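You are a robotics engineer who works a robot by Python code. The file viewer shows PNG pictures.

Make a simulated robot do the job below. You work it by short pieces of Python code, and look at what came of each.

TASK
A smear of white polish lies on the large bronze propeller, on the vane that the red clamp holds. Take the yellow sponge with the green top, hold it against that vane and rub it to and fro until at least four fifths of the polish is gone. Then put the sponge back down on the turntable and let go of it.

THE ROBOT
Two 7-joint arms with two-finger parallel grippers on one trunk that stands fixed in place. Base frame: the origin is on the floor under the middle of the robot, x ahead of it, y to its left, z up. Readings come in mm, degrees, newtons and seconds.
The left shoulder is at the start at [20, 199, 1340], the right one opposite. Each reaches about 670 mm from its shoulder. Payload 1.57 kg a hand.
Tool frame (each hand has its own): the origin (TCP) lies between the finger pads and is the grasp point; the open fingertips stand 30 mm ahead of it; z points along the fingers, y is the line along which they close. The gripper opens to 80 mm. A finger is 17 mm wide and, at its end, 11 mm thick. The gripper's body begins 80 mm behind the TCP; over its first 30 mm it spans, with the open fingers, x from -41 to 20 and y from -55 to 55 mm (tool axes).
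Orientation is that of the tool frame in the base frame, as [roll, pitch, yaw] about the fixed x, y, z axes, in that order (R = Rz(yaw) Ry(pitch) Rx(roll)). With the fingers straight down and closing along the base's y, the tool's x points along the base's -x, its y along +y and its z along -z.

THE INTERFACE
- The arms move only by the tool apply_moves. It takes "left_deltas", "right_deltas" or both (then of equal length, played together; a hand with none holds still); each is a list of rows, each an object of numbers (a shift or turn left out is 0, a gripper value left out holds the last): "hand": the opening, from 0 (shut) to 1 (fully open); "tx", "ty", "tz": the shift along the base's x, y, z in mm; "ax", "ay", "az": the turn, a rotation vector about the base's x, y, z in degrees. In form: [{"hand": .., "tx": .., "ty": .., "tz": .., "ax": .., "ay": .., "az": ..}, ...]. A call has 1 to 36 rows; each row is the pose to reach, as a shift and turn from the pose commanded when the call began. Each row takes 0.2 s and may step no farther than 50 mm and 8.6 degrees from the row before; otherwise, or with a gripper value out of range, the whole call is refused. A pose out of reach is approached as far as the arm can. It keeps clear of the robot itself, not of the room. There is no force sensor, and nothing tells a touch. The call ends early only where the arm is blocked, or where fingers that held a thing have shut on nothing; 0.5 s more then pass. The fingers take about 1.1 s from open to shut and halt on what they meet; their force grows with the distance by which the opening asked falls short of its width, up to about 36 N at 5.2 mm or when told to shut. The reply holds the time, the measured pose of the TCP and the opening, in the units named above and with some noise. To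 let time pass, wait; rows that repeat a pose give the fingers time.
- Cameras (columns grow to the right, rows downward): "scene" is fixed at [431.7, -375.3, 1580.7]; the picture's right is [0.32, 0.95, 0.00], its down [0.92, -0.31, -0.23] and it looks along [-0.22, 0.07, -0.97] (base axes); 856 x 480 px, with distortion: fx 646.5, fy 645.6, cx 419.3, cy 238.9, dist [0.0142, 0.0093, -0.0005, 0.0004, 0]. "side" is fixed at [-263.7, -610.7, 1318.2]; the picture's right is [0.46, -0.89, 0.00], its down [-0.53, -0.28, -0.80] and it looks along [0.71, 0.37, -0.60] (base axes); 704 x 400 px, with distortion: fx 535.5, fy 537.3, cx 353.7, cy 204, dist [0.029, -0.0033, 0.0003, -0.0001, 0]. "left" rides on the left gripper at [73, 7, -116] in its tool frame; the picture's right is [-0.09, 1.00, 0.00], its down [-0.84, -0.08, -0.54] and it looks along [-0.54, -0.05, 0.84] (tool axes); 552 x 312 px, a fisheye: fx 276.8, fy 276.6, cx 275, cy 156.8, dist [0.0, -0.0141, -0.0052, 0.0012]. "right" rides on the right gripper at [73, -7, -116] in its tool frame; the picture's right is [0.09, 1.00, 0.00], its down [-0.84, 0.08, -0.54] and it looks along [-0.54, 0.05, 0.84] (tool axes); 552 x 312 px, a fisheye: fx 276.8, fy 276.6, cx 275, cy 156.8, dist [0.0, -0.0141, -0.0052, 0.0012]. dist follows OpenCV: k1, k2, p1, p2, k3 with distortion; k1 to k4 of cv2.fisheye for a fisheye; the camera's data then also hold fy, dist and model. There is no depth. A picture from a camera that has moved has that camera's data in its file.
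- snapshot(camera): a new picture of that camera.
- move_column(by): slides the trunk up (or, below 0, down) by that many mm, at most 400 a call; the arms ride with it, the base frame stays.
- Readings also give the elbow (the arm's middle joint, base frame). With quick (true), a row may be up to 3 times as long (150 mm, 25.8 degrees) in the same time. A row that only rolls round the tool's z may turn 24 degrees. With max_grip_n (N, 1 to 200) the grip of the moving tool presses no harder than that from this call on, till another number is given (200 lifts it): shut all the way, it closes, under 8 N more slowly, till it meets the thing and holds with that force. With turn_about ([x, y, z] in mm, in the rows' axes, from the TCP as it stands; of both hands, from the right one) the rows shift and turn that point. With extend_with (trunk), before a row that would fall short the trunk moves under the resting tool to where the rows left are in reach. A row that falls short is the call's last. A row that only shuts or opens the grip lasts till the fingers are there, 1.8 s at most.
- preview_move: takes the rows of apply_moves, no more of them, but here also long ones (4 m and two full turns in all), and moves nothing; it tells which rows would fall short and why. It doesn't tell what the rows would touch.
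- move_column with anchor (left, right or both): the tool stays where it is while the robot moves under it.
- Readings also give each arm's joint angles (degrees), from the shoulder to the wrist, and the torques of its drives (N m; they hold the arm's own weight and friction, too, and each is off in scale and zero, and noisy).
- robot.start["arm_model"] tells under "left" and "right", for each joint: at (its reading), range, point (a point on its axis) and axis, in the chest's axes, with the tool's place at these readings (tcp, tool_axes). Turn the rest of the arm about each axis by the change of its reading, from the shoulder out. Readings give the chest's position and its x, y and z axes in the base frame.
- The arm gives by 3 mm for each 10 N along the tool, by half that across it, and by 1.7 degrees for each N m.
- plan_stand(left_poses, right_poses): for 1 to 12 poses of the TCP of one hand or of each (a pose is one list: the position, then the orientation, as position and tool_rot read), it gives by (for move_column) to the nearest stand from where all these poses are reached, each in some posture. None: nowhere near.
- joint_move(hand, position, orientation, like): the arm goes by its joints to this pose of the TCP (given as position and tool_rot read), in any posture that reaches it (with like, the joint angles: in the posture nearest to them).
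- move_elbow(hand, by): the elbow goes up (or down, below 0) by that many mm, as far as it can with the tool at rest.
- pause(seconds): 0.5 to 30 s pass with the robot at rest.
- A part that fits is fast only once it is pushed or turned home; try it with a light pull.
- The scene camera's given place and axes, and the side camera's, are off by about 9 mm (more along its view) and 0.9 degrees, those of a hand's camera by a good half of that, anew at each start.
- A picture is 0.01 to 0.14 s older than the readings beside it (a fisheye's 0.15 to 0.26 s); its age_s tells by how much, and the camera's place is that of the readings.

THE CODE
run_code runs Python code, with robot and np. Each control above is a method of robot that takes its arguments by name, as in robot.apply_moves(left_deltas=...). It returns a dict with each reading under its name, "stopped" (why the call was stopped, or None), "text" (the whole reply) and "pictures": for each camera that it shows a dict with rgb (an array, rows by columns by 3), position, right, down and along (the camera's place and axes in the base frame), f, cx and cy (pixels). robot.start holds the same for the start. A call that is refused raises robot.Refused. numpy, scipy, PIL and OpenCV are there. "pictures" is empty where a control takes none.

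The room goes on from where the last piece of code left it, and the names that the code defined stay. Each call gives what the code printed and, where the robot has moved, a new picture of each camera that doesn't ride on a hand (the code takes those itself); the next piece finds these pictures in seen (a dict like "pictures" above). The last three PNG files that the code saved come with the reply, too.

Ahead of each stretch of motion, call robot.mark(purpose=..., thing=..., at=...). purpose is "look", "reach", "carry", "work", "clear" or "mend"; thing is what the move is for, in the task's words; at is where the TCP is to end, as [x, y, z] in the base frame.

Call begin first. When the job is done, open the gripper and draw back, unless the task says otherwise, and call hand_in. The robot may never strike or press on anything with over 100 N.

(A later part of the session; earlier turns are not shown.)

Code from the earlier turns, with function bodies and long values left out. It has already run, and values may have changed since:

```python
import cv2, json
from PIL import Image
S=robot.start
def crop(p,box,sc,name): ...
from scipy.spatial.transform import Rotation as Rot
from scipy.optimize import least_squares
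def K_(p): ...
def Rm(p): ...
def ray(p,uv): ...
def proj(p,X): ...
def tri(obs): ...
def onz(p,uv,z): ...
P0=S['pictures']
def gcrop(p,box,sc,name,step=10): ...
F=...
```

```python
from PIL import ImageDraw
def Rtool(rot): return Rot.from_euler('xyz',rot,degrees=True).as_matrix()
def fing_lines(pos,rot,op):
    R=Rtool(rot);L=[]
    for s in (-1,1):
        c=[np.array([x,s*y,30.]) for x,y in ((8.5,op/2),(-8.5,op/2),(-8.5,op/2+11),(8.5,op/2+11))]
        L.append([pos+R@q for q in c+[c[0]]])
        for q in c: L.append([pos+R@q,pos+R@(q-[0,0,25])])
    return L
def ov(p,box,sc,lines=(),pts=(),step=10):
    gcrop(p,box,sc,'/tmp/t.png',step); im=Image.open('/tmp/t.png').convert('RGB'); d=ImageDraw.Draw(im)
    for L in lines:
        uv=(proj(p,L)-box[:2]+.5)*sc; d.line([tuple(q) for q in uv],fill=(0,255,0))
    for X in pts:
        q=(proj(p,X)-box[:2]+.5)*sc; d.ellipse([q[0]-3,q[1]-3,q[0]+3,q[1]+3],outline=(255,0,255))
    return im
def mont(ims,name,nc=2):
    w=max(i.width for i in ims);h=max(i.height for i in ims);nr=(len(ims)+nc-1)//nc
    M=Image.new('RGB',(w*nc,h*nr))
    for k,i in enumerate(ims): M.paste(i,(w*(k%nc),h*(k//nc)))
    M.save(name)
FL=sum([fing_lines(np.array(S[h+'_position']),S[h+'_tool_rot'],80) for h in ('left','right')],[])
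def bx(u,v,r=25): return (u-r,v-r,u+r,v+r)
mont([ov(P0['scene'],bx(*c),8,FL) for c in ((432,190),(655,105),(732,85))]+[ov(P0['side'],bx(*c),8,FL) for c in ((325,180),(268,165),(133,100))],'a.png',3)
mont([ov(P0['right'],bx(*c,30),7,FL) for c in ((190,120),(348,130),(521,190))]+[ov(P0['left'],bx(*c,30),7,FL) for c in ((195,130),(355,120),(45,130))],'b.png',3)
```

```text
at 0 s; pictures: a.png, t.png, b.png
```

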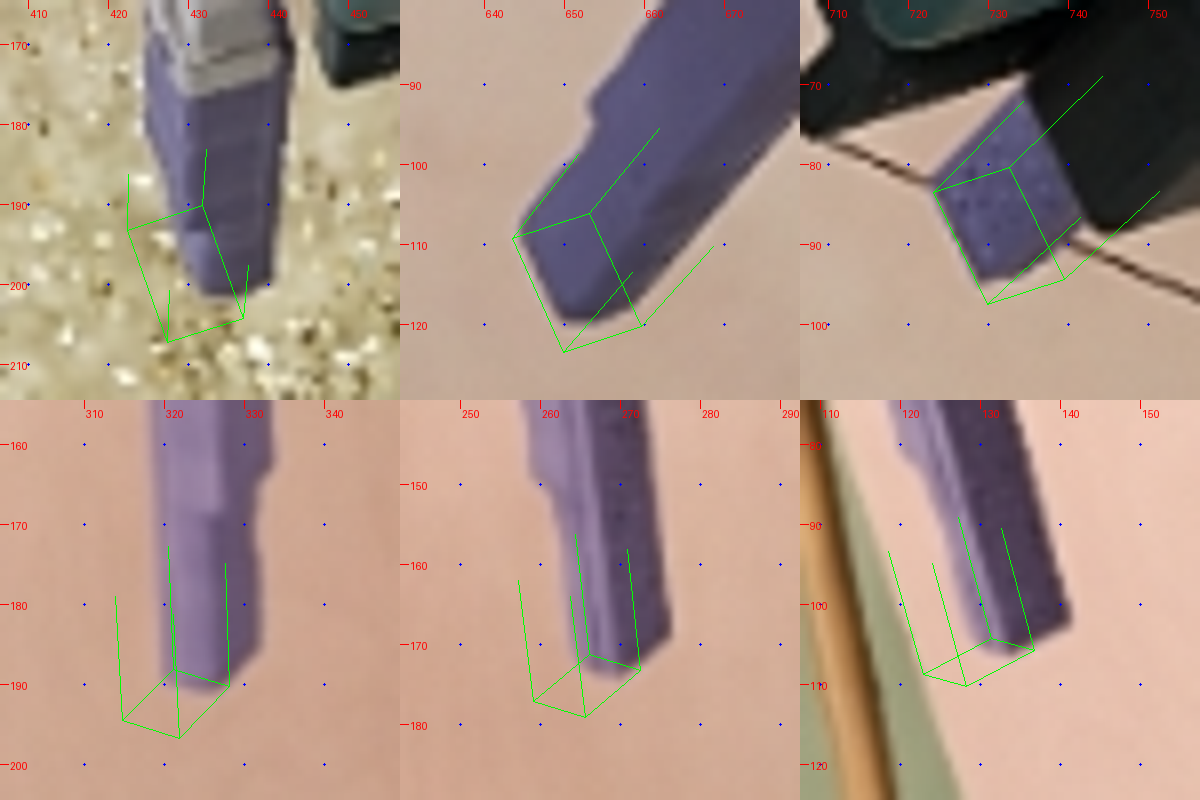

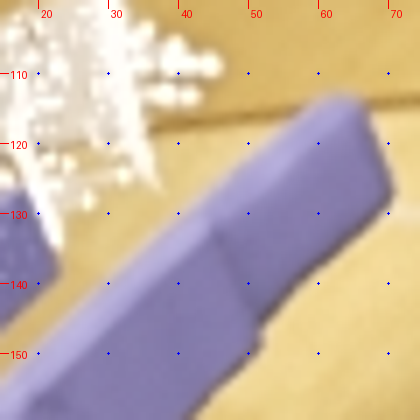

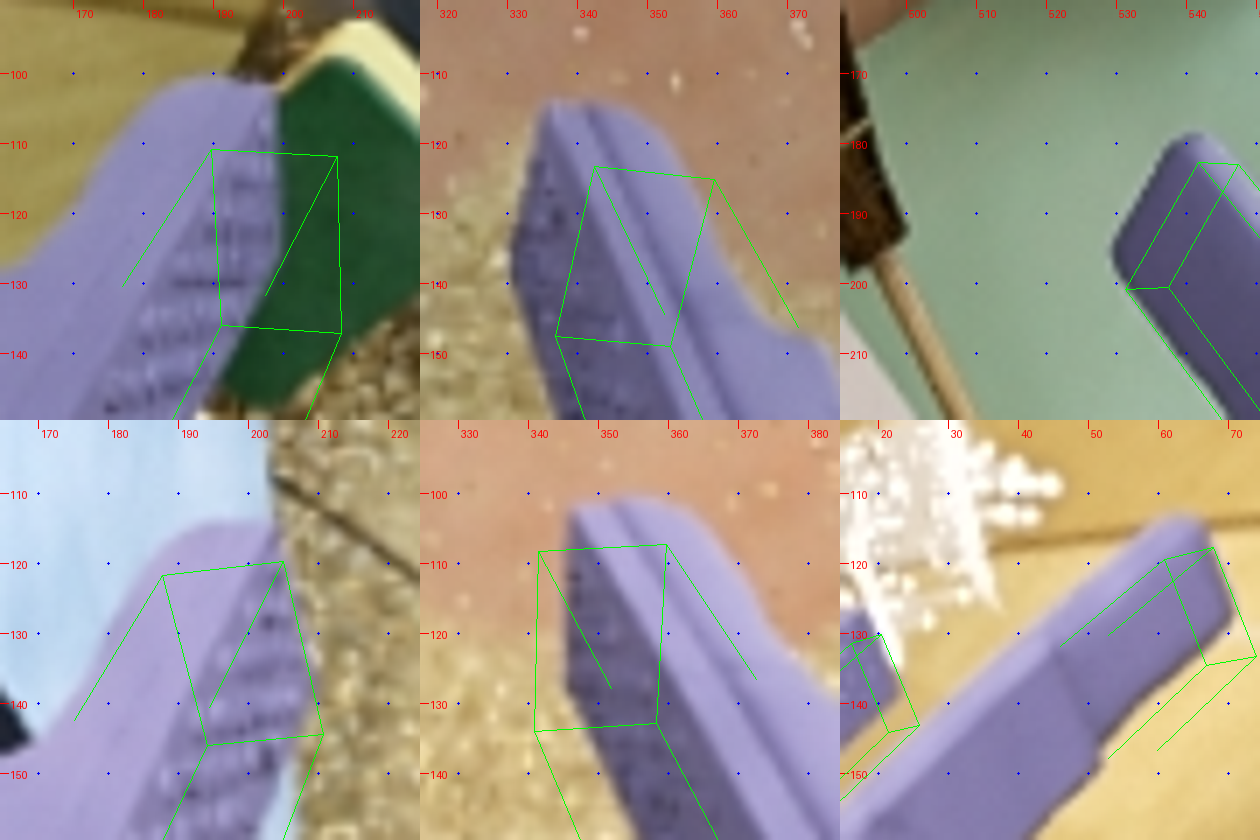

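```python
F.update({
'b1':dict(scene=(160,394.5),side=(623.8,350)),'b2':dict(scene=(176.5,373.7),side=(600.3,352.5)),'b3':dict(scene=(168.5,350.5),side=(599.3,372)),
'b4':dict(scene=(144,347.8),side=(623.3,389.8)),'b5':dict(scene=(127,368.3),side=(648.3,387)),'b6':dict(scene=(134.8,391.8),side=(647.3,366.5)),
'b7':dict(scene=(165.5,425.5),side=(628.7,332.6)),
'N':dict(scene=(174,333.5),side=(585.5,352.3),right=(19,79)),
'zbroom':dict(left=(484,155),right=(496,196),side=(123.5,162)),
'zwood':dict(left=(202,20),right=(266.5,11)),
'zblue':dict(left=(199.5,47.5),scene=(432,296.5)),
})
known=[]
for c,h,s,d in [('scene','right',-1,(4,-3.7)),('scene','left',-1,(.5,-2)),('scene','left',1,(-.5,-2)),('side','right',-1,(4.8,-4.3)),('side','right',1,(4,-4)),('side','left',1,(4.6,-3.2)),
 ('right','right',-1,(-8,-10.3)),('right','right',1,(-7,-9.7)),('right','left',-1,(-2,-5)),('left','left',-1,(0,-7)),('left','left',1,(3.5,-6.5)),('left','right',1,(-3,-5.3)),('left','right',-1,(-2.5,-4.5))]:
    X=np.array(S[h+'_position'])+[0,s*45.5,-30]; known.append((c,X,proj(P0[c],X)+d))
cams=['scene','side','right','left']
def corr(p,v):
    q=dict(p);R=Rm(p); q['position']=p['position']+R.T@v[:3]; R2=Rot.from_rotvec(v[3:6],degrees=True).as_matrix()@R
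    q['right'],q['down'],q['along']=R2; return q
keys=list(F)
X0=np.array([tri([(P0[c],uv) for c,uv in F[k].items()])[0] for k in keys])
sig={'scene':[5,5,8,.55,.55,.55],'side':[5,5,8,.55,.55,.55],'right':[3,3,4,.35,.35,.35],'left':[3,3,4,.35,.35,.35]}
def res(x):
    C={c:corr(P0[c],x[6*i:6*i+6]) for i,c in enumerate(cams)}; X=x[24:].reshape(-1,3); r=[]
    for i,c in enumerate(cams): r+=list(x[6*i:6*i+6]/sig[c])
    for k,Xk in zip(keys,X):
        for c,uv in F[k].items(): r+=list((proj(C[c],Xk)-uv)/(1.2 if k[0] in 'szLN' else .5))
    for c,Xk,uv in known: r+=list((proj(C[c],Xk)-uv)/1.2)
    return np.array(r)
sol=least_squares(res,np.r_[np.zeros(24),X0.ravel()],loss='soft_l1')
CV={c:sol.x[6*i:6*i+6] for i,c in enumerate(cams)}
print(sol.cost,{c:v.round(2) for c,v in CV.items()})
C0={c:corr(P0[c],CV[c]) for c in cams}
XF=dict(zip(keys,sol.x[24:].reshape(-1,3)))
cov=np.linalg.inv(sol.jac.T@sol.jac); sd=np.sqrt(np.diag(cov))[24:].reshape(-1,3)
for k,s in zip(keys,sd): print(k,XF[k].round(1),s.round(1),[(proj(C0[c],XF[k])-uv).round(1).tolist() for c,uv in F[k].items()])
print([(c,(proj(C0[c],X)-uv).round(1).tolist()) for c,X,uv in known])
```

```text
32.18586586703863 {'scene': array([ -1.3 ,   2.12, -12.28,   0.14,   0.29,  -0.08]), 'side': array([-1.41,  1.93,  1.89,  0.37,  0.4 , -0.45]), 'right': array([ 4.77,  5.38,  1.1 ,  0.21, -0.06,  0.5 ]), 'left': array([-1.39,  2.91,  4.63,  0.25, -0.18,  0.15])}
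A [ 275.5 -477.7  693. ] [1.4 1.8 2.4] [[-0.0, -0.2], [0.3, -0.2], [0.0, -0.0], [0.3, -0.1]]
B [ 282.1 -489.9  695.3] [1.4 1.8 2.5] [[0.1, -0.1], [0.2, -0.0], [0.1, -0.0]]
C [ 297.3 -527.6  704.7] [1.5 2.  2.5] [[-0.1, -0.0], [0.1, -0.1], [0.2, -0.1]]
D [ 300.3 -545.6  710. ] [1.5 2.1 2.5] [[-0.0, 0.1], [-0.1, -0.0], [-0.0, -0.1]]
E [ 257.6 -495.2  699. ] [1.4 1.8 2.4] [[0.0, -0.1], [0.1, 0.0], [0.0, 0.0]]
F [ 206.3 -559.6  718.4] [1.4 2.2 2.4] [[-0.4, 0.2], [-0.5, 0.0], [0.1, -0.0], [-0.1, 0.0]]
G [ 313.1 -579.   720.3] [1.6 2.3 2.5] [[0.4, 0.0], [0.1, 0.2], [-0.4, 0.0]]
H [ 298.  -597.4  725.3] [1.7 2.3 2.5] [[0.0, -0.4], [0.2, 0.1], [0.2, 0.5]]
I [ 340.  -444.6  674.2] [1.6 1.7 2.6] [[0.2, -0.1], [0.3, -0.0], [0.0, -0.0]]
J [ 316.6 -510.5  697.8] [1.5 1.9 2.5] [[0.0, 0.0], [-0.0, 0.0], [-0.0, 0.0]]
K [ 309.4 -515.4  700.5] [1.5 1.9 2.5] [[-0.2, -0.0], [0.0, -0.1], [0.2, 0.0]]
L [ 322.1 -362.8  653.6] [1.9 1.7 3.5] [[0.1, -0.5], [0.1, 0.1], [-0.8, 0.2], [0.9, 0.1]]
M [ 212.7 -599.2  726.4] [1.5 2.3 2.5] [[-0.0, 0.3], [-0.1, -0.1], [-0.2, -0.4]]
s1 [ 338.7 -350.   627.6] [2.  1.9 4.5] [[-0.1, 0.2], [0.4, 0.1], [-0.4, -0.2]]
s2 [ 376.8 -311.1  629.1] [2.1 1.6 3.8] [[-0.1, -0.4], [0.1, 0.5], [0.0, 1.1], [-0.2, 0.9]]
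s3 [ 437.  -370.4  629.1] [2.4 1.9 3.9] [[-0.3, -0.1], [-0.7, -0.1], [1.1, 0.5], [-0.4, -0.0]]
b1 [ 330.  -714.4  700.1] [2.  3.1 3.1] [[-0.2, 0.1], [-0.2, 0.0]]
b2 [ 310.5 -686.7  700.4] [1.9 2.9 3. ] [[0.0, -0.0], [0.0, -0.0]]
b3 [ 276.8 -689.7  700.3] [1.8 2.9 3. ] [[-0.0, 0.0], [-0.0, 0.0]]
b4 [ 262.6 -720.4  700.3] [1.9 3.1 3. ] [[-0.1, 0.0], [-0.1, 0.0]]
b5 [ 282.  -748.3  700.2] [1.9 3.3 3.1] [[-0.0, 0.0], [-0.0, 0.0]]
b6 [ 315.7 -745.1  700.2] [2.  3.3 3.2] [[0.1, -0.0], [0.1, -0.0]]
b7 [ 371.  -718.5  694.9] [2.1 3.2 3.2] [[-0.0, 0.0], [-0.0, 0.0]]
N [ 264.7 -664.4  739.1] [2.  2.9 3.2] [[-0.1, 0.2], [-0.6, 0.5], [-0.6, 0.6]]
zbroom [717.  776.4 361.3] [23.8 35.6 26.8] [[-0.4, 1.3], [0.3, -0.6], [-0.3, 0.2]]
zwood [ 224.8 -283.3   24.8] [ 5.2  5.7 29.6] [[-0.0, -0.0], [-0.0, 0.0]]
zblue [ 244.7 -288.2   80.5] [ 7.3  4.9 39.2] [[-1.7, -20.8], [0.9, 0.7]]
[('scene', [0.2, 0.9]), ('scene', [0.2, 0.1]), ('scene', [0.2, 0.2]), ('side', [-0.2, -0.4]), ('side', [0.4, -0.2]), ('side', [-0.8, 0.1]), ('right', [0.3, -0.3]), ('right', [-0.2, 0.3]), ('right', [0.0, -0.0]), ('left', [-0.5, 0.1]), ('left', [0.0, -0.4]), ('left', [0.4, 0.2]), ('left', [-0.2, 0.2])]
at 0 s; pictures: none, as the robot has not moved
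```

```python
F.pop('zblue'); keys=list(F)
X0=np.array([XF[k] for k in keys])
sol=least_squares(res,np.r_[sol.x[:24],X0.ravel()],loss='soft_l1')
CV={c:sol.x[6*i:6*i+6] for i,c in enumerate(cams)}
print(sol.cost,{c:v.round(2) for c,v in CV.items()})
C0={c:corr(P0[c],CV[c]) for c in cams}
XF=dict(zip(keys,sol.x[24:].reshape(-1,3)))
for k in keys: print(k,XF[k].round(1))
sp=np.array([XF[k]-[0,0,(2.5 if k in 'ABCDE' else 0.5 if k in 'FGHK' else 0)] for k in 'ABCDEFGHIJKLMN'])
def ft(x,y):
    x=(np.array(x)-280)/100;y=(np.array(y)+530)/100; return np.stack([np.ones_like(x),x,y,x*y,y*y,x*x],-1)
A=ft(sp[:,0],sp[:,1]); co=np.linalg.solve(A.T@A+np.diag([0,0,0,.003,.003,.03]),A.T@sp[:,2]); print(co,(A@co-sp[:,2]).round(1))
def zs(x,y): return ft(x,y)@co
def ortho(p,zf,xr,yr,sc):
    xs=np.arange(xr[0],xr[1],1/sc);ys=np.arange(yr[0],yr[1],1/sc); X,Y=np.meshgrid(xs,ys,indexing='ij')
    Z=zf(X,Y); uv=proj(p,np.stack([X,Y,Z],-1).reshape(-1,3)).reshape(*X.shape,2).astype(np.float32)
    return cv2.remap(p['rgb'],uv[...,0],uv[...,1],cv2.INTER_CUBIC)
def ogrid(a,xr,yr,sc,step=20):
    im=Image.fromarray(a);d=ImageDraw.Draw(im)
    for x in range(xr[0],xr[1],step):
        d.text((0,(x-xr[0])*sc),str(x),fill=(255,0,0))
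        for y in range(yr[0],yr[1],step):
            u,v=(y-yr[0])*sc,(x-xr[0])*sc; d.ellipse([u-1,v-1,u+1,v+1],fill=(0,0,255))
    for y in range(yr[0],yr[1],step): d.text(((y-yr[0])*sc,0),str(y),fill=(255,0,0))
    return im
xr,yr=(120,420),(-700,-340)
mont([ogrid(ortho(C0[c],zs,xr,yr,2),xr,yr,2) for c in cams],'a.png')
xr,yr=(300,500),(-460,-260)
mont([ogrid(ortho(C0[c],lambda x,y:x*0+629,xr,yr,3),xr,yr,3) for c in cams],'b.png')
```

```text
14.109328962679086 {'scene': array([  0.23,   3.8 , -12.14,   0.02,   0.39,  -0.03]), 'side': array([-1.4 ,  2.42,  1.72,  0.33,  0.41, -0.43]), 'right': array([ 4.78,  5.23,  1.08,  0.26, -0.05,  0.5 ]), 'left': array([-1.48,  2.46,  4.3 ,  0.43, -0.19,  0.08])}
A [ 275.6 -477.7  693.1]
B [ 282.1 -489.9  695.4]
C [ 297.4 -527.6  704.9]
D [ 300.4 -545.6  710.1]
E [ 257.6 -495.2  699.2]
F [ 206.4 -559.6  718.4]
G [ 313.2 -579.   720.4]
H [ 298.2 -597.4  725.3]
I [ 340.  -444.5  674.5]
J [ 316.7 -510.5  698. ]
K [ 309.5 -515.3  700.7]
L [ 322.2 -362.8  654.1]
M [ 212.8 -599.2  726.4]
s1 [ 338.7 -349.9  628.4]
s2 [ 376.7 -311.1  629.7]
s3 [ 436.9 -370.3  629.9]
b1 [ 330.3 -714.4  700. ]
b2 [ 310.7 -686.7  700.4]
b3 [ 277.  -689.7  700.3]
b4 [ 262.8 -720.5  700.3]
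b5 [ 282.3 -748.4  700.2]
b6 [ 316.  -745.1  700.1]
b7 [ 371.3 -718.4  694.9]
N [ 264.9 -664.4  739. ]
zbroom [721.2 781.7 358.3]
zwood [ 226.5 -283.4   22.2]
[704.22765409  -4.90750077 -26.88750718 -11.71676468   0.90489289
   8.80423752] [ 0.3  0.5  0.6  0.6  0.8  0.2 -1.  -1.3  1.6 -0.4 -1.  -1.  -1.3  1.6]
at 0 s; pictures: a.png, b.png
```

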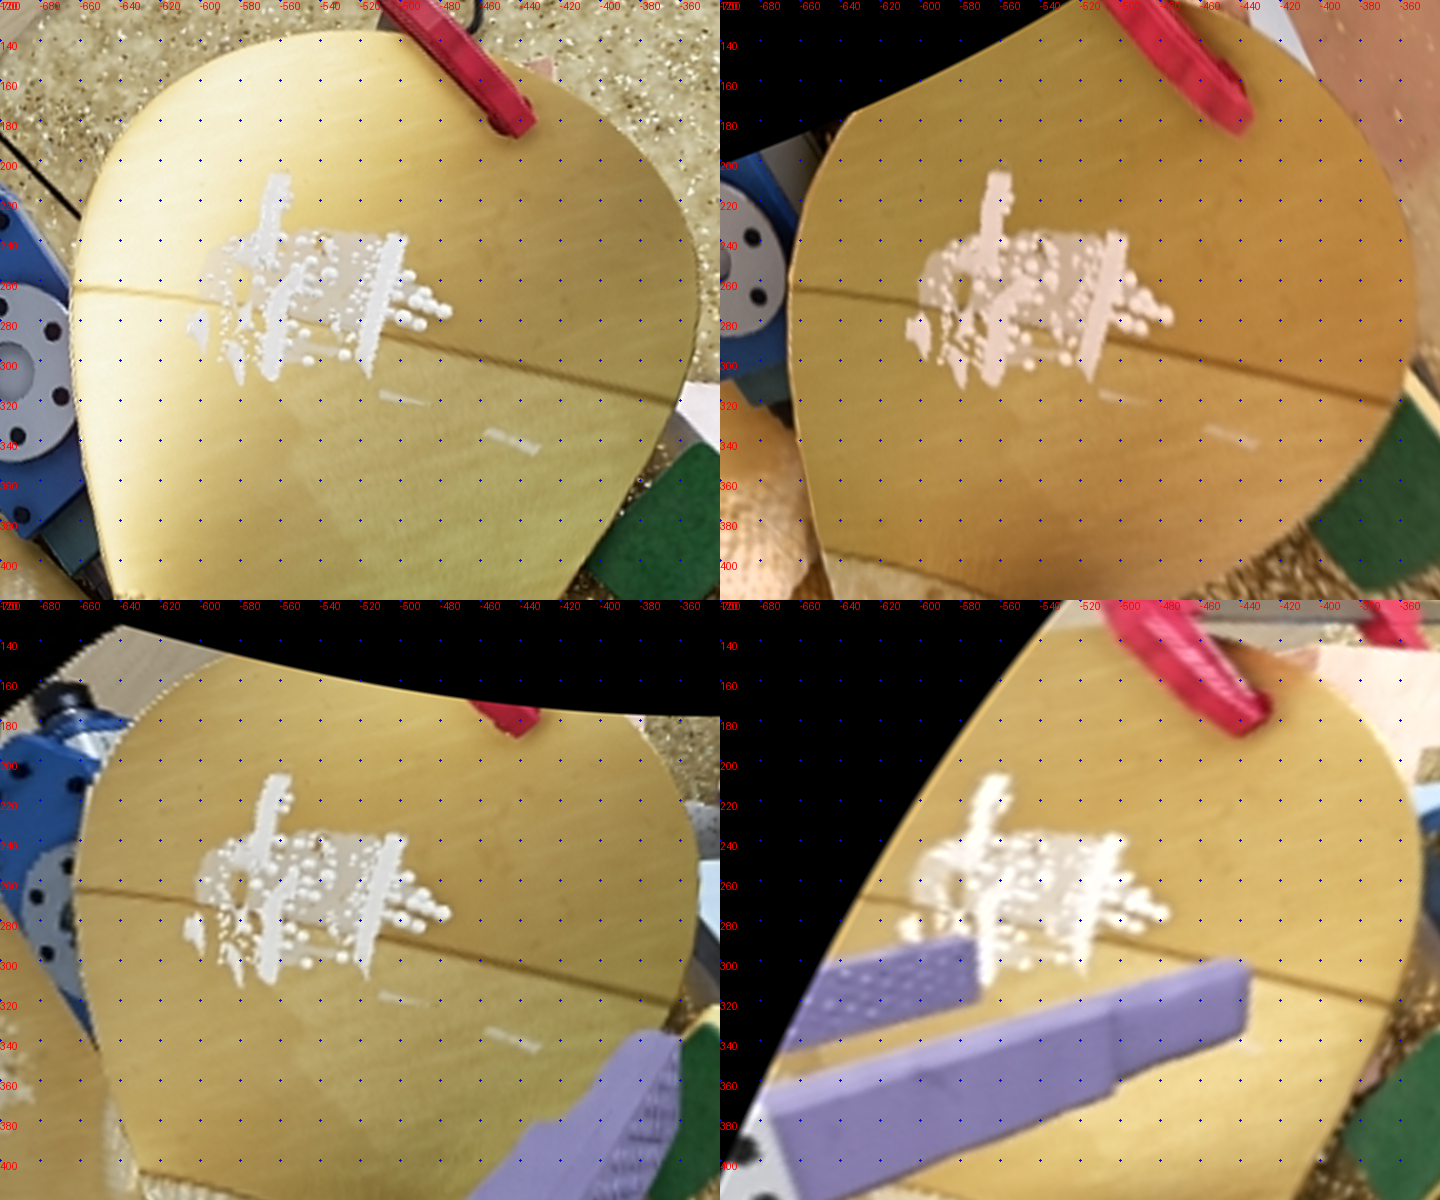

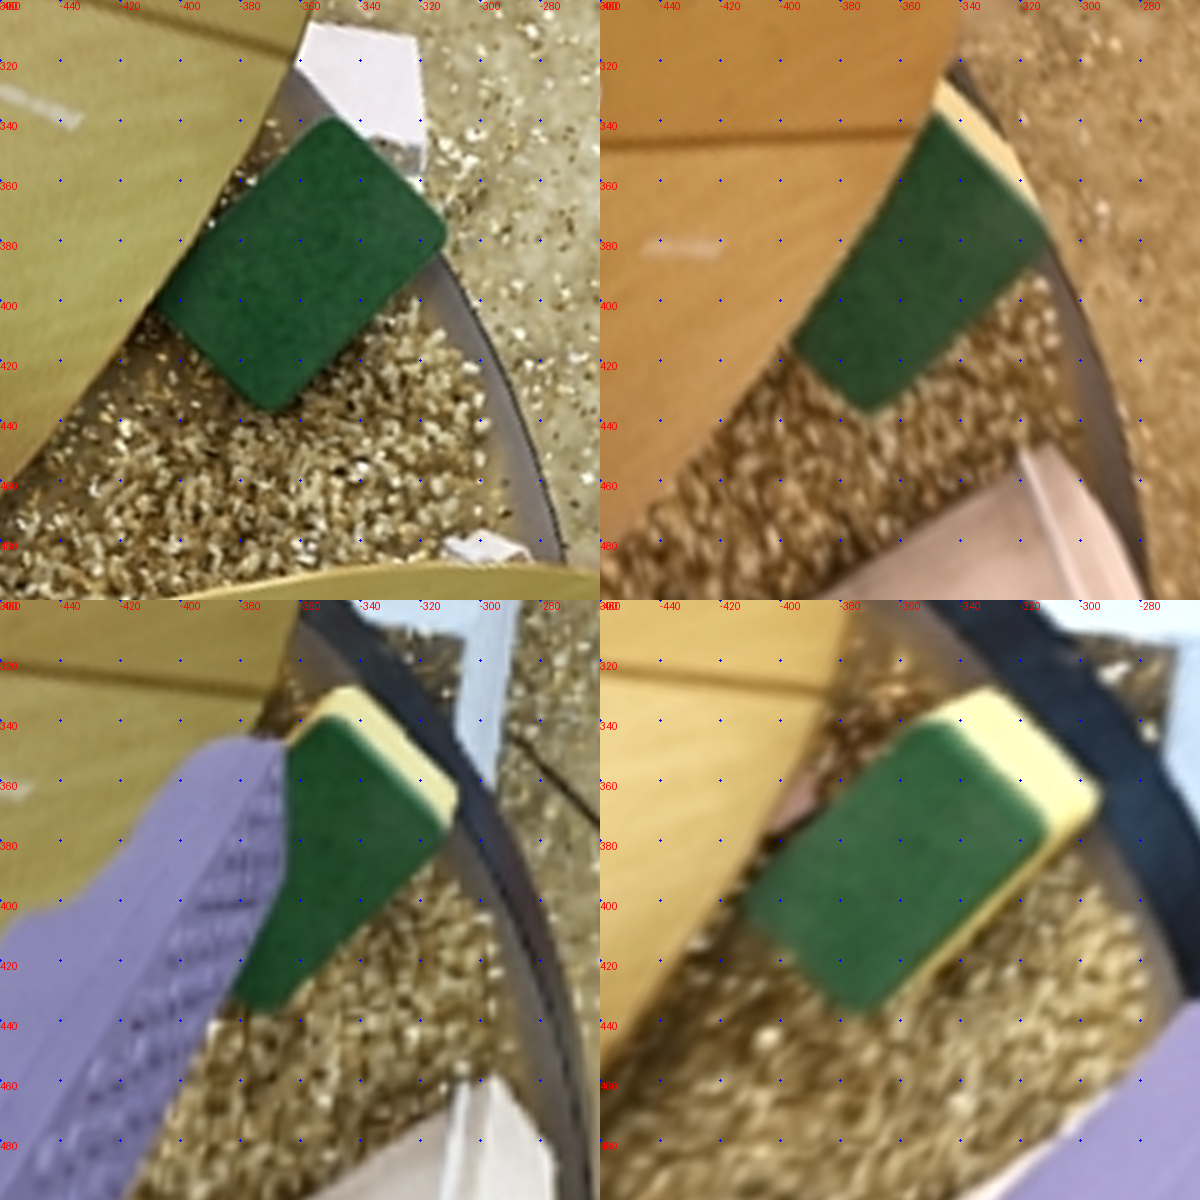

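```python
def avg(cam,n=6):
    ps=[robot.snapshot(camera=cam)['pictures'][cam] for i in range(n)]
    q=dict(ps[0]); q['rgb']=np.mean([p['rgb'] for p in ps],0).round().astype(np.uint8)
    for k in ('position','right','down','along'): q[k]=np.mean([p[k] for p in ps],0)
    return q,np.std([p['position'] for p in ps],0)
PA={}
for c in cams:
    PA[c],s=avg(c,8); print(c,PA[c]['position'],P0[c]['position'],s,PA[c]['along'],P0[c]['along'])
sc0=np.array([388,-360.5,629.]); ya=np.radians(-44.5); U=np.array([np.cos(ya),np.sin(ya),0]); V=np.array([-np.sin(ya),np.cos(ya),0]); Z=np.array([0,0,1.])
def orthouv(p,z,r=70,sc=5):
    a=np.arange(-r,r,1/sc); uu,vv=np.meshgrid(a,a,indexing='ij')
    X=sc0+uu[...,None]*U+vv[...,None]*V; X[...,2]=z
    uv=proj(p,X.reshape(-1,3)).reshape(*uu.shape,2).astype(np.float32)
    return ogrid(cv2.remap(p['rgb'],uv[...,0],uv[...,1],cv2.INTER_CUBIC),(-r,r),(-r,r),sc,10)
for c in cams: C0[c]['rgb']=PA[c]['rgb']
mont([orthouv(C0[c],629) for c in cams],'a.png')
```

```text
scene [ 431.7 -375.3 1580.7] [ 431.7 -375.3 1580.7] [5.68434189e-14 5.68434189e-14 2.27373675e-13] [-0.2165  0.0729 -0.9736] [-0.2165  0.0729 -0.9736]
side [-263.7 -610.7 1318.2] [-263.7 -610.7 1318.2] [0.00000000e+00 1.13686838e-13 0.00000000e+00] [ 0.7125  0.3709 -0.5955] [ 0.7125  0.3709 -0.5955]
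right [ 165.6 -260.3 1045.3] [ 165.6 -260.3 1045.3] [0. 0. 0.] [ 0.5409  0.0511 -0.8395] [ 0.5409  0.0511 -0.8395]
left [ 1.6960e+02 -1.0000e+00  1.0925e+03] [ 1.6960e+02 -1.0000e+00  1.0925e+03] [0. 0. 0.] [ 0.5394 -0.0493 -0.8406] [ 0.5394 -0.0493 -0.8406]
at 0 s; pictures: a.png
```

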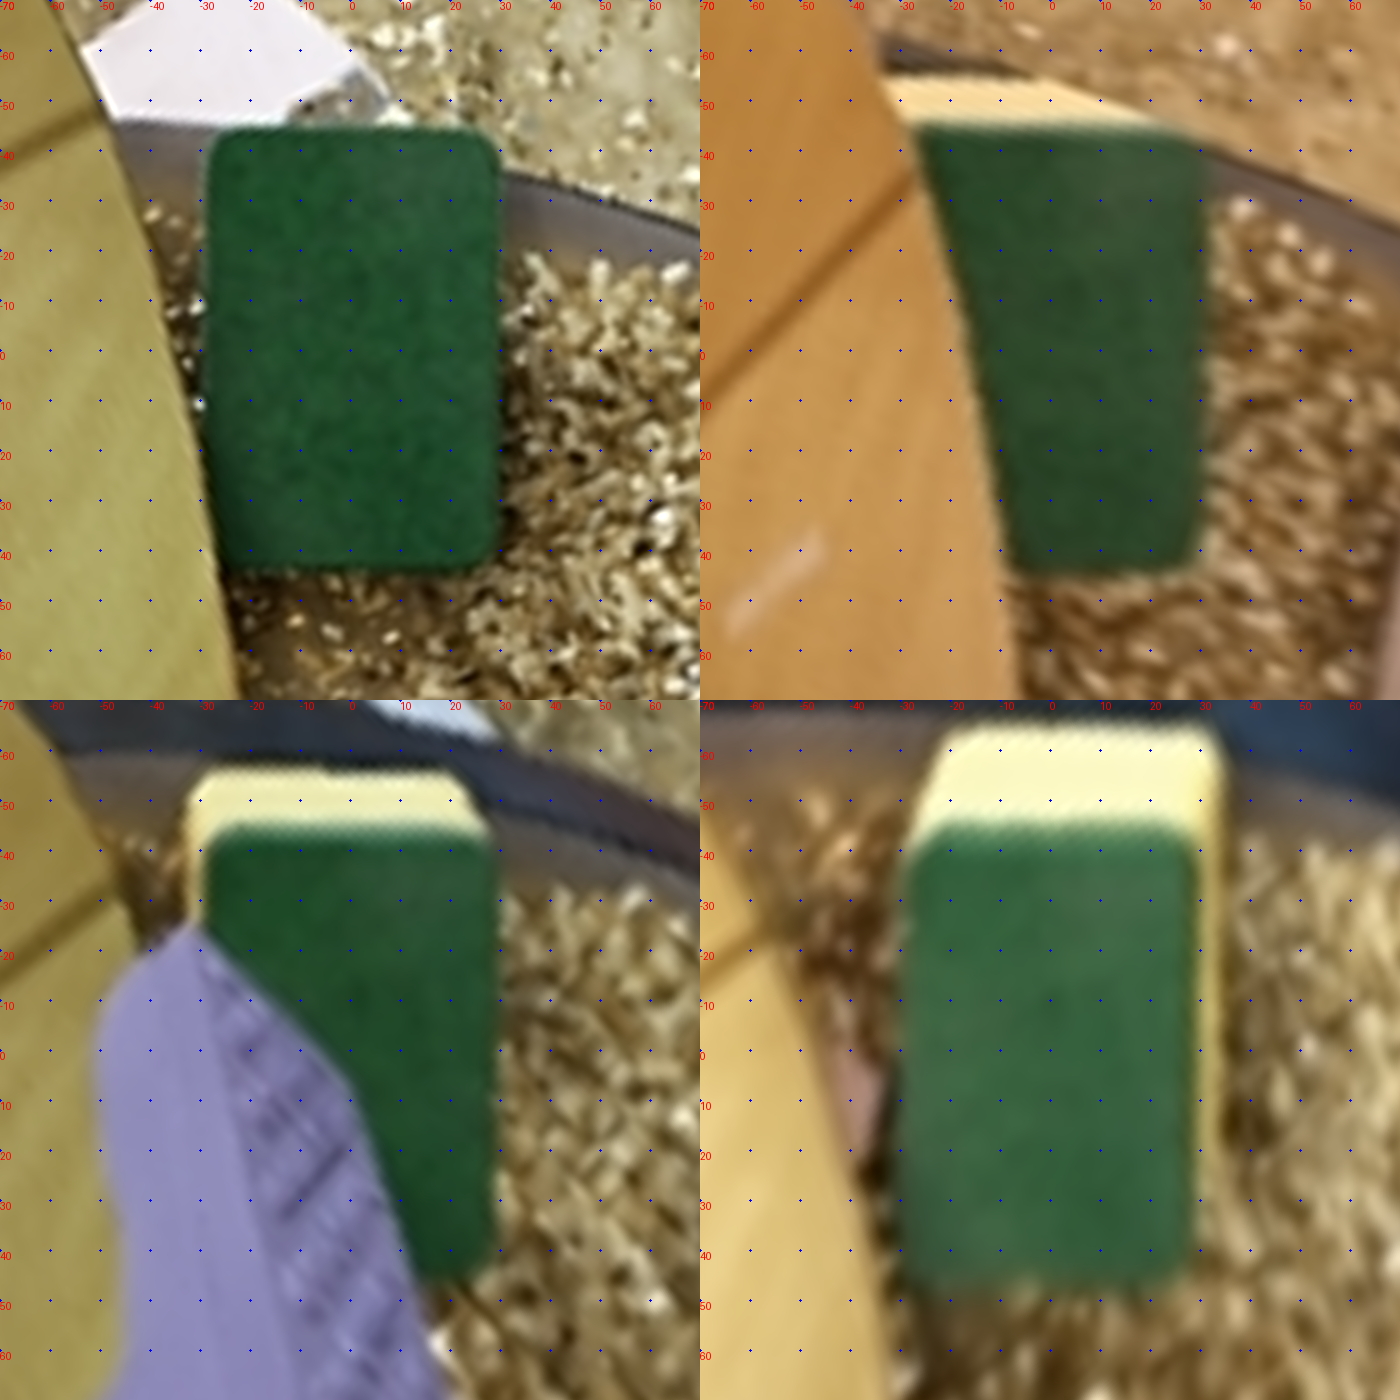

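```python
from scipy.ndimage import map_coordinates
def uvz(X): d=np.array(X)-sc0; return np.stack([d@U,d@V,np.array(X)[...,2]],-1)
def W(u,v,z): X=sc0+u*U+v*V; X[2]=z; return X
e_sc=np.array([(-60,-55.3),(-45,-48.5),(-30,-42.5),(-20,-39.3),(-10,-36),(0,-33.3),(10,-31),(20,-29),(40,-26),(60,-23.3)])
e_l=np.array([(-43,-66),(-23,-56),(-10,-52),(0,-48.5),(20,-42),(40,-37),(65,-33)])
e_s=np.array([(-70,-42),(-56,-34.5),(-35,-26),(-20,-21),(0,-15.5),(20,-11.5),(40,-9)])
for q in e_sc:
    X=W(*q,629); c=C0['scene']['position']; out=[]
    for cam,e in (('left',e_l),('side',e_s)):
        best=None
        for z in np.arange(620,670,.25):
            Y=c+(X-c)*(z-c[2])/(629-c[2]); c2=C0[cam]['position']; Q=uvz(c2+(Y-c2)*(629-c2[2])/(z-c2[2]))
            er=abs(np.interp(Q[0],e[:,0],e[:,1])-Q[1])
            if best is None or er<best[0]: best=(er,uvz(Y).round(1))
        out.append(best[1])
    print(out)
mont([ov(C0['scene'],(245,175,345,245),6),ov(C0['side'],(370,330,470,400),6),ov(C0['left'],(0,10,100,80),6),ov(C0['side'],(45,0,145,70),6)],'a.png')
def fprof(h,s):
    pos=np.array(S[h+'_position']);R=Rtool(S[h+'_tool_rot']);L=[]
    for z in (30,10,-5,-20,-40,-60):
        t=11 if z>0 else 15
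        c=[np.array([x,s*y,z]) for x,y in ((8.5,40),(-8.5,40),(-8.5,40+t),(8.5,40+t),(8.5,40))]
        L.append([pos+R@q for q in c])
    return L
mont([ov(C0['side'],(245,100,345,200),7,fprof('right',1)+fprof('right',-1)),ov(C0['right'],(80,90,220,230),5,fprof('right',-1))],'b.png')
import os; os.remove('/tmp/t.png')
```

```text
[array([-57.1, -53.2, 655. ]), array([-57.2, -53.3, 653.8])]
[array([-42.6, -46.6, 654.5]), array([-42.7, -46.7, 652.8])]
[array([-27.8, -40.6, 656.5]), array([-28.2, -41. , 651.5])]
[array([-18.1, -37.5, 656.2]), array([-18.5, -37.9, 651. ])]
[array([ -8.4, -34.3, 656.5]), array([ -8.7, -34.7, 650.2])]
[array([  1.3, -31.7, 656.2]), array([  1. , -32.1, 649.5])]
[array([ 11. , -29.5, 656. ]), array([ 10.8, -29.9, 649.2])]
[array([ 20.8, -27.5, 656.2]), array([ 20.6, -27.9, 648.5])]
[array([ 40.2, -24.6, 657.2]), array([ 40.1, -25.1, 646.8])]
[array([ 59.5, -21.4, 667.8]), array([ 59.8, -22.6, 644. ])]
at 0 s; pictures: a.png, b.png
```

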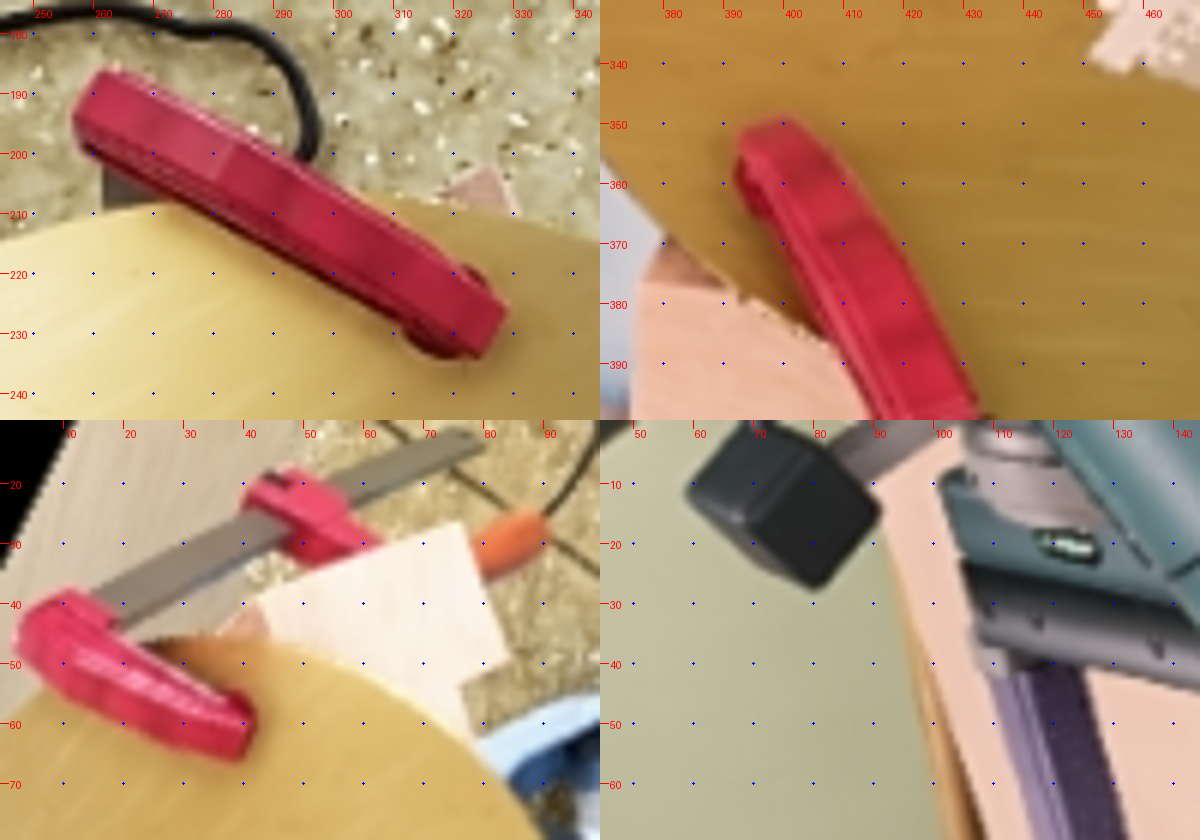

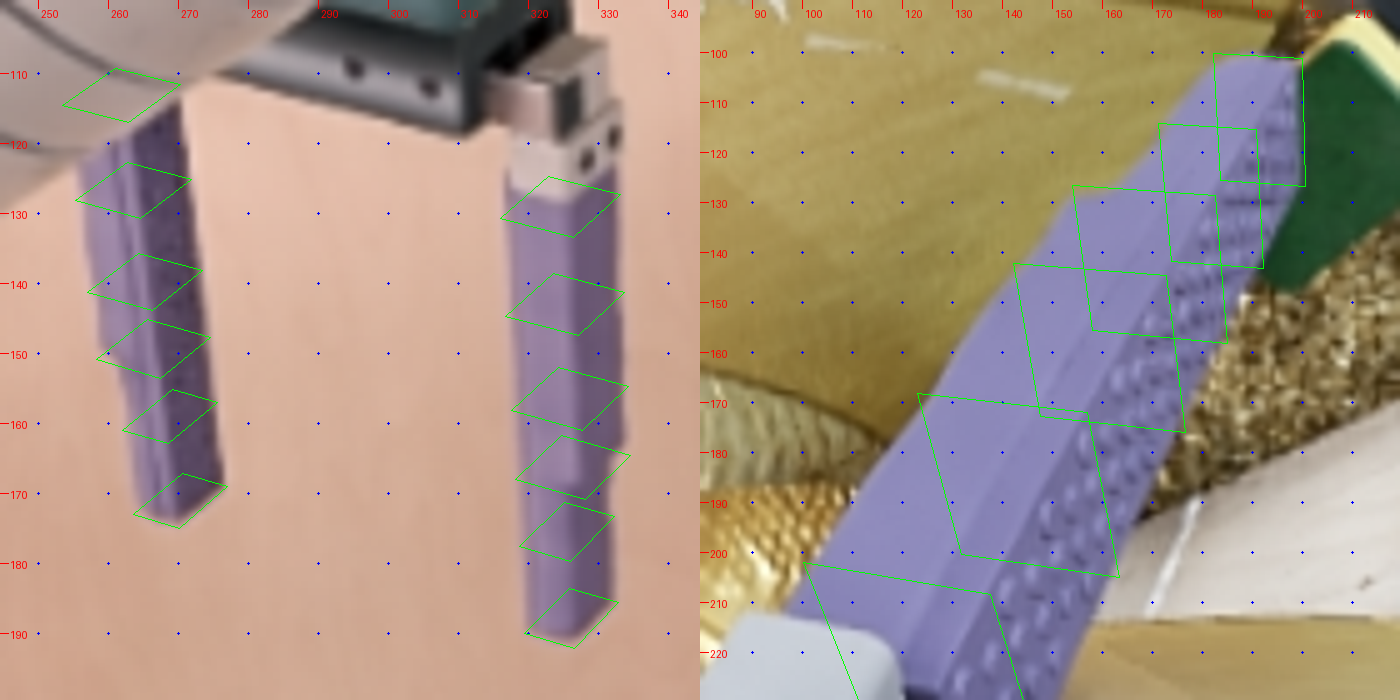

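```python
print('clamp tip',tri([(C0['scene'],(326.5,230)),(C0['side'],(396,350.5)),(C0['left'],(38,65))]))
print('clamp heel',tri([(C0['scene'],(259,191)),(C0['left'],(5,41))]))
R0=Rtool([180,0,180]); PITCH=47
def Rz(a): return Rot.from_euler('z',a,degrees=True).as_matrix()
def Ry(a): return Rot.from_euler('y',a,degrees=True).as_matrix()
def Rx(a): return Rot.from_euler('x',a,degrees=True).as_matrix()
def eul(R): return Rot.from_matrix(R).as_euler('xyz',degrees=True)
Rrel=Ry(-PITCH)@R0
Rg=Rz(-44.5)@Rrel
tipg=W(-22,0,614); Tg=tipg-30*Rg[:,2]
trel=Rz(-44.5).T@(Tg-W(0,0,602))   # TCP in the frame of the sponge's sole
print(Tg,trel)
def surf(x,y,yaw):
    a,b=np.meshgrid(np.linspace(-44,44,7),np.linspace(-30,30,5)); q=(Rz(yaw)[:2,:2]@np.stack([a.ravel(),b.ravel()])).T
    z=zs(x+q[:,0],y+q[:,1]); c=np.linalg.lstsq(np.c_[np.ones(len(q)),q],z,rcond=None)[0]
    n=np.array([-c[1],-c[2],1]);n/=np.linalg.norm(n); d=Rz(yaw)[:,0].copy(); d[2]=c[1]*d[0]+c[2]*d[1]; d/=np.linalg.norm(d)
    return np.array([x,y,c[0]]),np.c_[d,np.cross(n,d),n]
def wpose(x,y,yaw,h=0):
    o,Rs=surf(x,y,yaw); return o+Rs@(trel+[0,0,h]),Rs@Rrel
def pl(T,R): return [float(a) for a in list(T)+list(eul(R))]
for yaw in (-60,-75,-90):
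    ps=[pl(Tg,Rg),pl(Tg-50*Rg[:,2],Rg)]+[pl(*wpose(x,y,yaw)) for x,y in ((230,-620),(230,-490),(290,-630),(290,-470),(335,-430))]
    print(yaw,robot.plan_stand(right_poses=ps)['text'])
AM=S['arm_model']['right']
def fk(q,chest,full=False):
    R=np.eye(3);t=np.zeros(3);ax=[];pt=[]
    for i in range(7):
        a=np.array(AM['axis'][i]);p=np.array(AM['point'][i]); ax.append(R@a);pt.append(R@p+t+chest)
        Ri=Rot.from_rotvec(a/np.linalg.norm(a)*np.radians(q[i]-AM['at'][i])).as_matrix()
        t=t+R@(p-Ri@p);R=R@Ri
    T=R@np.array(AM['tcp'])+t+chest; Rt=R@np.array(AM['tool_axes']).T
    return (T,Rt,np.array(ax),np.array(pt)) if full else (T,Rt)
rg=np.array(AM['range'])
def ik(T,R,q0,chest):
    def f(q):
        a,b=fk(q,chest); return np.r_[a-T,Rot.from_matrix(b@R.T).as_rotvec()*300,(q-q0)*.02]
    s=least_squares(f,np.clip(q0,rg[:,0]+.1,rg[:,1]-.1),bounds=(rg[:,0],rg[:,1])); return s.x,np.linalg.norm(s.fun[:6])
for dz in (-240,-280):
    ch=np.array([-1,1,1340+dz]); q=np.array(AM['at'])
    for T,R in [(Tg-50*Rg[:,2],Rg),(Tg,Rg)]+[wpose(x,y,-85) for x,y in ((335,-430),(290,-470),(290,-630),(230,-620),(230,-490))]:
        q,e=ik(T,R,q,ch); f=fk(q,ch,True); print(dz,T.round(),q.round(),round(e,1),'elbow',f[3][3].round(),'wrist',f[3][5].round())
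```

```text
clamp tip (array([ 183.65579503, -437.24691571,  705.45231625]), [array([-0.5, -0.8]), array([ 1.5, -1.5]), array([ 0.9, -1. ])])
clamp heel (array([ 105.35661526, -509.22931882,  725.7125629 ]), [array([-0.4, -0.7]), array([0.2, 0.4])])
[ 356.65933943 -329.70161864  634.4599508 ] [-4.39406110e+01 -7.72350468e-16  3.24599508e+01]
-60 by: -300.0
-75 by: -300.0
-90 by: -400.0
-240 [ 331. -304.  669.] [ -5.  22. -25.  94. -29. -68.  83.] 0.0 elbow [  24. -279.  873.] wrist [ 221. -196.  812.]
-240 [ 357. -330.  634.] [  3.  21. -25.  76. -29. -57.  86.] 0.0 elbow [  54. -274.  874.] wrist [ 247. -222.  778.]
-240 [ 333. -378.  690.] [ 25.   8. -24.  45. -44. -89. 110.] 0.0 elbow [ 141. -220.  894.] wrist [ 330. -189.  781.]
-240 [ 289. -419.  708.] [ 10.  19. -19.  73. -38. -94.  99.] 0.0 elbow [  83. -267.  879.] wrist [ 291. -234.  807.]
-240 [ 284. -579.  751.] [  2.  39.  -5.  73. -26. -71. 100.] 0.0 elbow [  53. -348.  915.] wrist [ 259. -392.  843.]
-240 [ 227. -570.  751.] [-12.  42.   2.  88. -18. -79.  94.] 0.0 elbow [   8. -359.  922.] wrist [ 219. -389.  857.]
-240 [ 232. -441.  724.] [  -4.   27.  -13.   93.  -31. -101.   92.] 0.0 elbow [  31. -301.  883.] wrist [ 244. -262.  834.]
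-280 [ 331. -304.  669.] [ -6.  24. -22. 106. -26. -76.  77.] 0.0 elbow [  19. -287.  836.] wrist [ 221. -196.  812.]
-280 [ 357. -330.  634.] [ -0.  24. -22.  90. -24. -65.  79.] 0.0 elbow [  43. -286.  837.] wrist [ 247. -222.  778.]
-280 [ 333. -378.  690.] [ 20.  11. -22.  64. -45. -97. 100.] 0.0 elbow [ 122. -234.  845.] wrist [ 330. -189.  781.]
-280 [ 289. -419.  708.] [   8.   20.  -16.   86.  -39. -101.   91.] 0.0 elbow [  74. -275.  839.] wrist [ 291. -234.  807.]
-280 [ 284. -579.  751.] [ -1.  40.   3.  84. -24. -76.  90.] 0.0 elbow [  43. -351.  876.] wrist [ 259. -392.  843.]
-280 [ 227. -570.  751.] [-14.  41.  11.  98. -18. -84.  85.] 0.0 elbow [  -0. -358.  881.] wrist [ 219. -389.  857.]
-280 [ 232. -441.  724.] [  -5.   26.   -8.  104.  -33. -106.   82.] 0.0 elbow [  25. -301.  842.] wrist [ 244. -262.  834.]
at 0 s; pictures: scene, side
```

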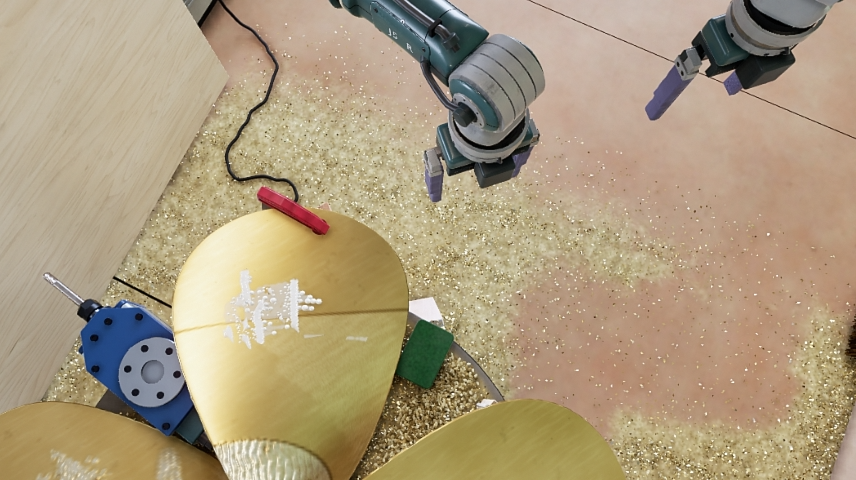

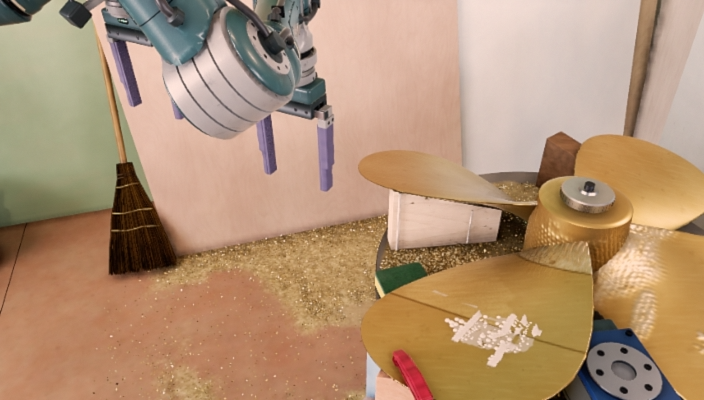

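```python
from scipy.spatial.transform import Slerp
cmdT=np.array(S['right_position'],float); cmdR=Rtool(S['right_tool_rot']); LOG=[]
def rows_of(poses):
    rows=[]
    for p in poses:
        d=p[0]-cmdT; a=Rot.from_matrix(p[1]@cmdR.T).as_rotvec(degrees=True)
        r=dict(tx=float(d[0]),ty=float(d[1]),tz=float(d[2]),ax=float(a[0]),ay=float(a[1]),az=float(a[2]))
        if len(p)>2 and p[2] is not None: r['hand']=float(p[2])
        rows.append(r)
    return rows
def show(r):
    T=np.array(r['right_position']);R=Rtool(r['right_tool_rot'])
    print('t',r['time'],'stopped',r['stopped'],'pos',T,'err',(T-cmdT).round(1),'roterr',Rot.from_matrix(R@cmdR.T).as_rotvec(degrees=True).round(2),'open',r['right_opening'])
    print('  q',r['right_joint angles'],'tau',r['right_joint torques'],'chest',r['chest position'])
def play(poses,**kw):
    global cmdT,cmdR,last
    r=robot.apply_moves(right_deltas=rows_of(poses),**kw); last=r
    cmdT=np.array(poses[-1][0],float);cmdR=poses[-1][1]; LOG.append((cmdT,cmdR,r)); show(r)
    if r['stopped']: print(r['text'])
    return r
def seg(A,B,n,ease=True,hand=None):
    sl=Slerp([0,1],Rot.from_matrix([A[1],B[1]]));out=[]
    for i in range(1,n+1):
        s=i/n
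        if ease: s=.5*s+.5*(3*s*s-2*s**3)
        out.append((A[0]+(B[0]-A[0])*s,sl(min(s,1)).as_matrix(),hand))
    return out
Tpre=Tg+3*V-50*Rg[:,2]
robot.mark(purpose='reach',thing='yellow sponge with the green top',at=[float(a) for a in Tg+3*V])
r=robot.move_column(by=-265); print(r['text']); cmdT=cmdT+[0,0,-265]; show(r)
ps=seg((cmdT,cmdR),(Tpre,Rg),10,hand=70/80)
pv=robot.preview_move(right_deltas=rows_of(ps+[(Tg+3*V,Rg)])); print(pv['text'])
```

```text
time: 3.6
left_position: [240.8, -6.8, 711.7]
left_tool_rot: [180.0, 0.0, 180.0]
left_opening: 79.9
left_joint angles: [15.5, -7.2, -46.0, 99.2, 6.9, -115.0, 49.0]
left_joint torques: [4.74, -4.81, 0.6, 2.92, 0.01, -0.03, -0.05]
left_elbow: [99.2, 150.4, 852.4]
right_position: [239.7, -252.1, 664.4]
right_tool_rot: [-180.0, 0.0, -180.0]
right_opening: 80.0
right_joint angles: [-2.6, 38.5, -18.4, 111.8, 35.2, -94.0, 27.4]
right_joint torques: [3.94, 3.68, 2.27, 2.15, 0.11, 0.06, 0.03]
right_elbow: [36.3, -340.1, 882.6]
trunk travel left (down, up): [-450.0, 790.0]
chest position: [-0.3, -0.6, 1073.5]
chest axes: [[1.0, 0.0, 0.0], [0.0, 1.0, 0.0], [0.0, 0.0, 1.0]]
t 3.6 stopped None pos [ 239.7 -252.1  664.4] err [-1.1  1.4  0.3] roterr [0. 0. 0.] open 80.0
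  q [-2.6, 38.5, -18.4, 111.8, 35.2, -94.0, 27.4] tau [3.94, 3.68, 2.27, 2.15, 0.11, 0.06, 0.03] chest [-0.3, -0.6, 1073.5]
every row is in reach
at 4 s; pictures: scene, side
```

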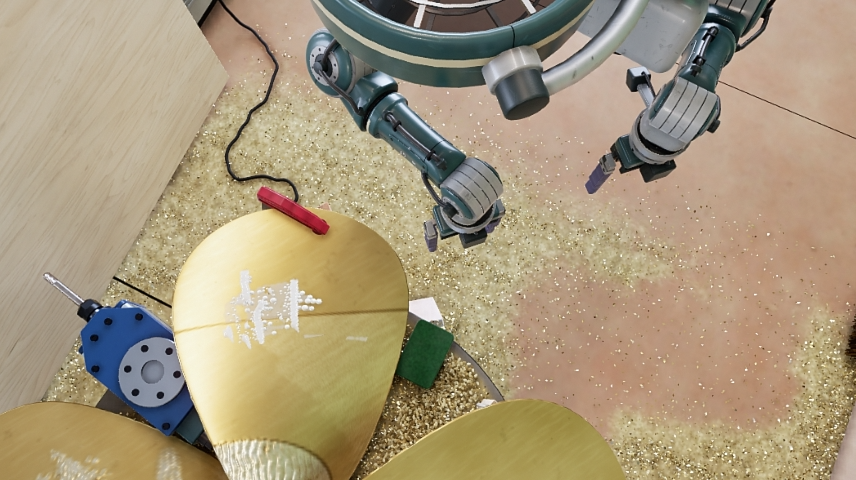

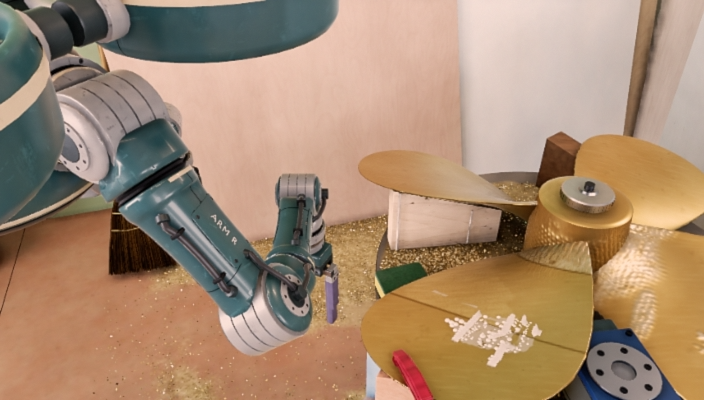

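```python
P1={c:dict(seen[c]) for c in seen}; P1['right']=robot.snapshot(camera='right')['pictures']['right']; P1['left']=robot.snapshot(camera='left')['pictures']['left']; r1=r
cmdT=np.array([240.25,-252.8,664.25])
ps=seg((cmdT,cmdR),(Tpre,Rg),10,hand=70/80)
r2=play(ps)
def snap(cs=('scene','side','right','left')):
    return {c:robot.snapshot(camera=c)['pictures'][c] for c in cs}
P2=snap()
def CC(P): return {c:corr(P[c],CV[c]) for c in P}
C1=CC(P1);C2=CC(P2)
def box(o,R,l=44.5,w=30,h=27):
    L=[]
    for z in (0,h):
        cs=[(-l,-w),(-l,w),(l,w),(l,-w),(-l,-w)]; pts=[]
        for a,b in zip(cs[:-1],cs[1:]):
            for s in np.linspace(0,1,8): pts.append(o+R@np.array([a[0]+(b[0]-a[0])*s,a[1]+(b[1]-a[1])*s,z]))
        L.append(pts)
    return L
edge=[W(*q) for q in [(-57.2,-53.3,653.8),(-42.7,-46.7,652.8),(-28.2,-41,651.5),(-8.7,-34.7,650.2),(10.8,-29.9,649.2),(40.1,-25.1,646.8),(59.8,-22.6,644)]]
L=box(W(0,0,602),Rz(-44.5))+[edge]
L2=L+fing_lines(cmdT,eul(cmdR),r2['right_opening'])
mont([ov(C1['right'],(0,0,552,312),2,L,step=40),ov(C2['right'],(0,0,552,312),2,L2,step=40)],'a.png',1)
mont([ov(C2['scene'],(370,270,500,400),5,L2),ov(C2['side'],(320,200,450,330),5,L2),ov(C2['left'],(0,60,216,276),3,L2,step=20)],'b.png',2)
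os.remove('/tmp/t.png')
```

```text
t 6.0 stopped None pos [ 332.2 -301.7  669.3] err [-0.5  0.2  0.7] roterr [0.02 0.12 0.03] open 70.0
  q [-7.5, 18.4, -18.4, 101.6, -29.7, -71.1, 73.8] tau [2.82, 1.87, 1.49, 2.79, -0.71, 0.23, -0.03] chest [-0.4, 0.9, 1075.6]
at 6 s; pictures: scene, side, a.png, b.png
```

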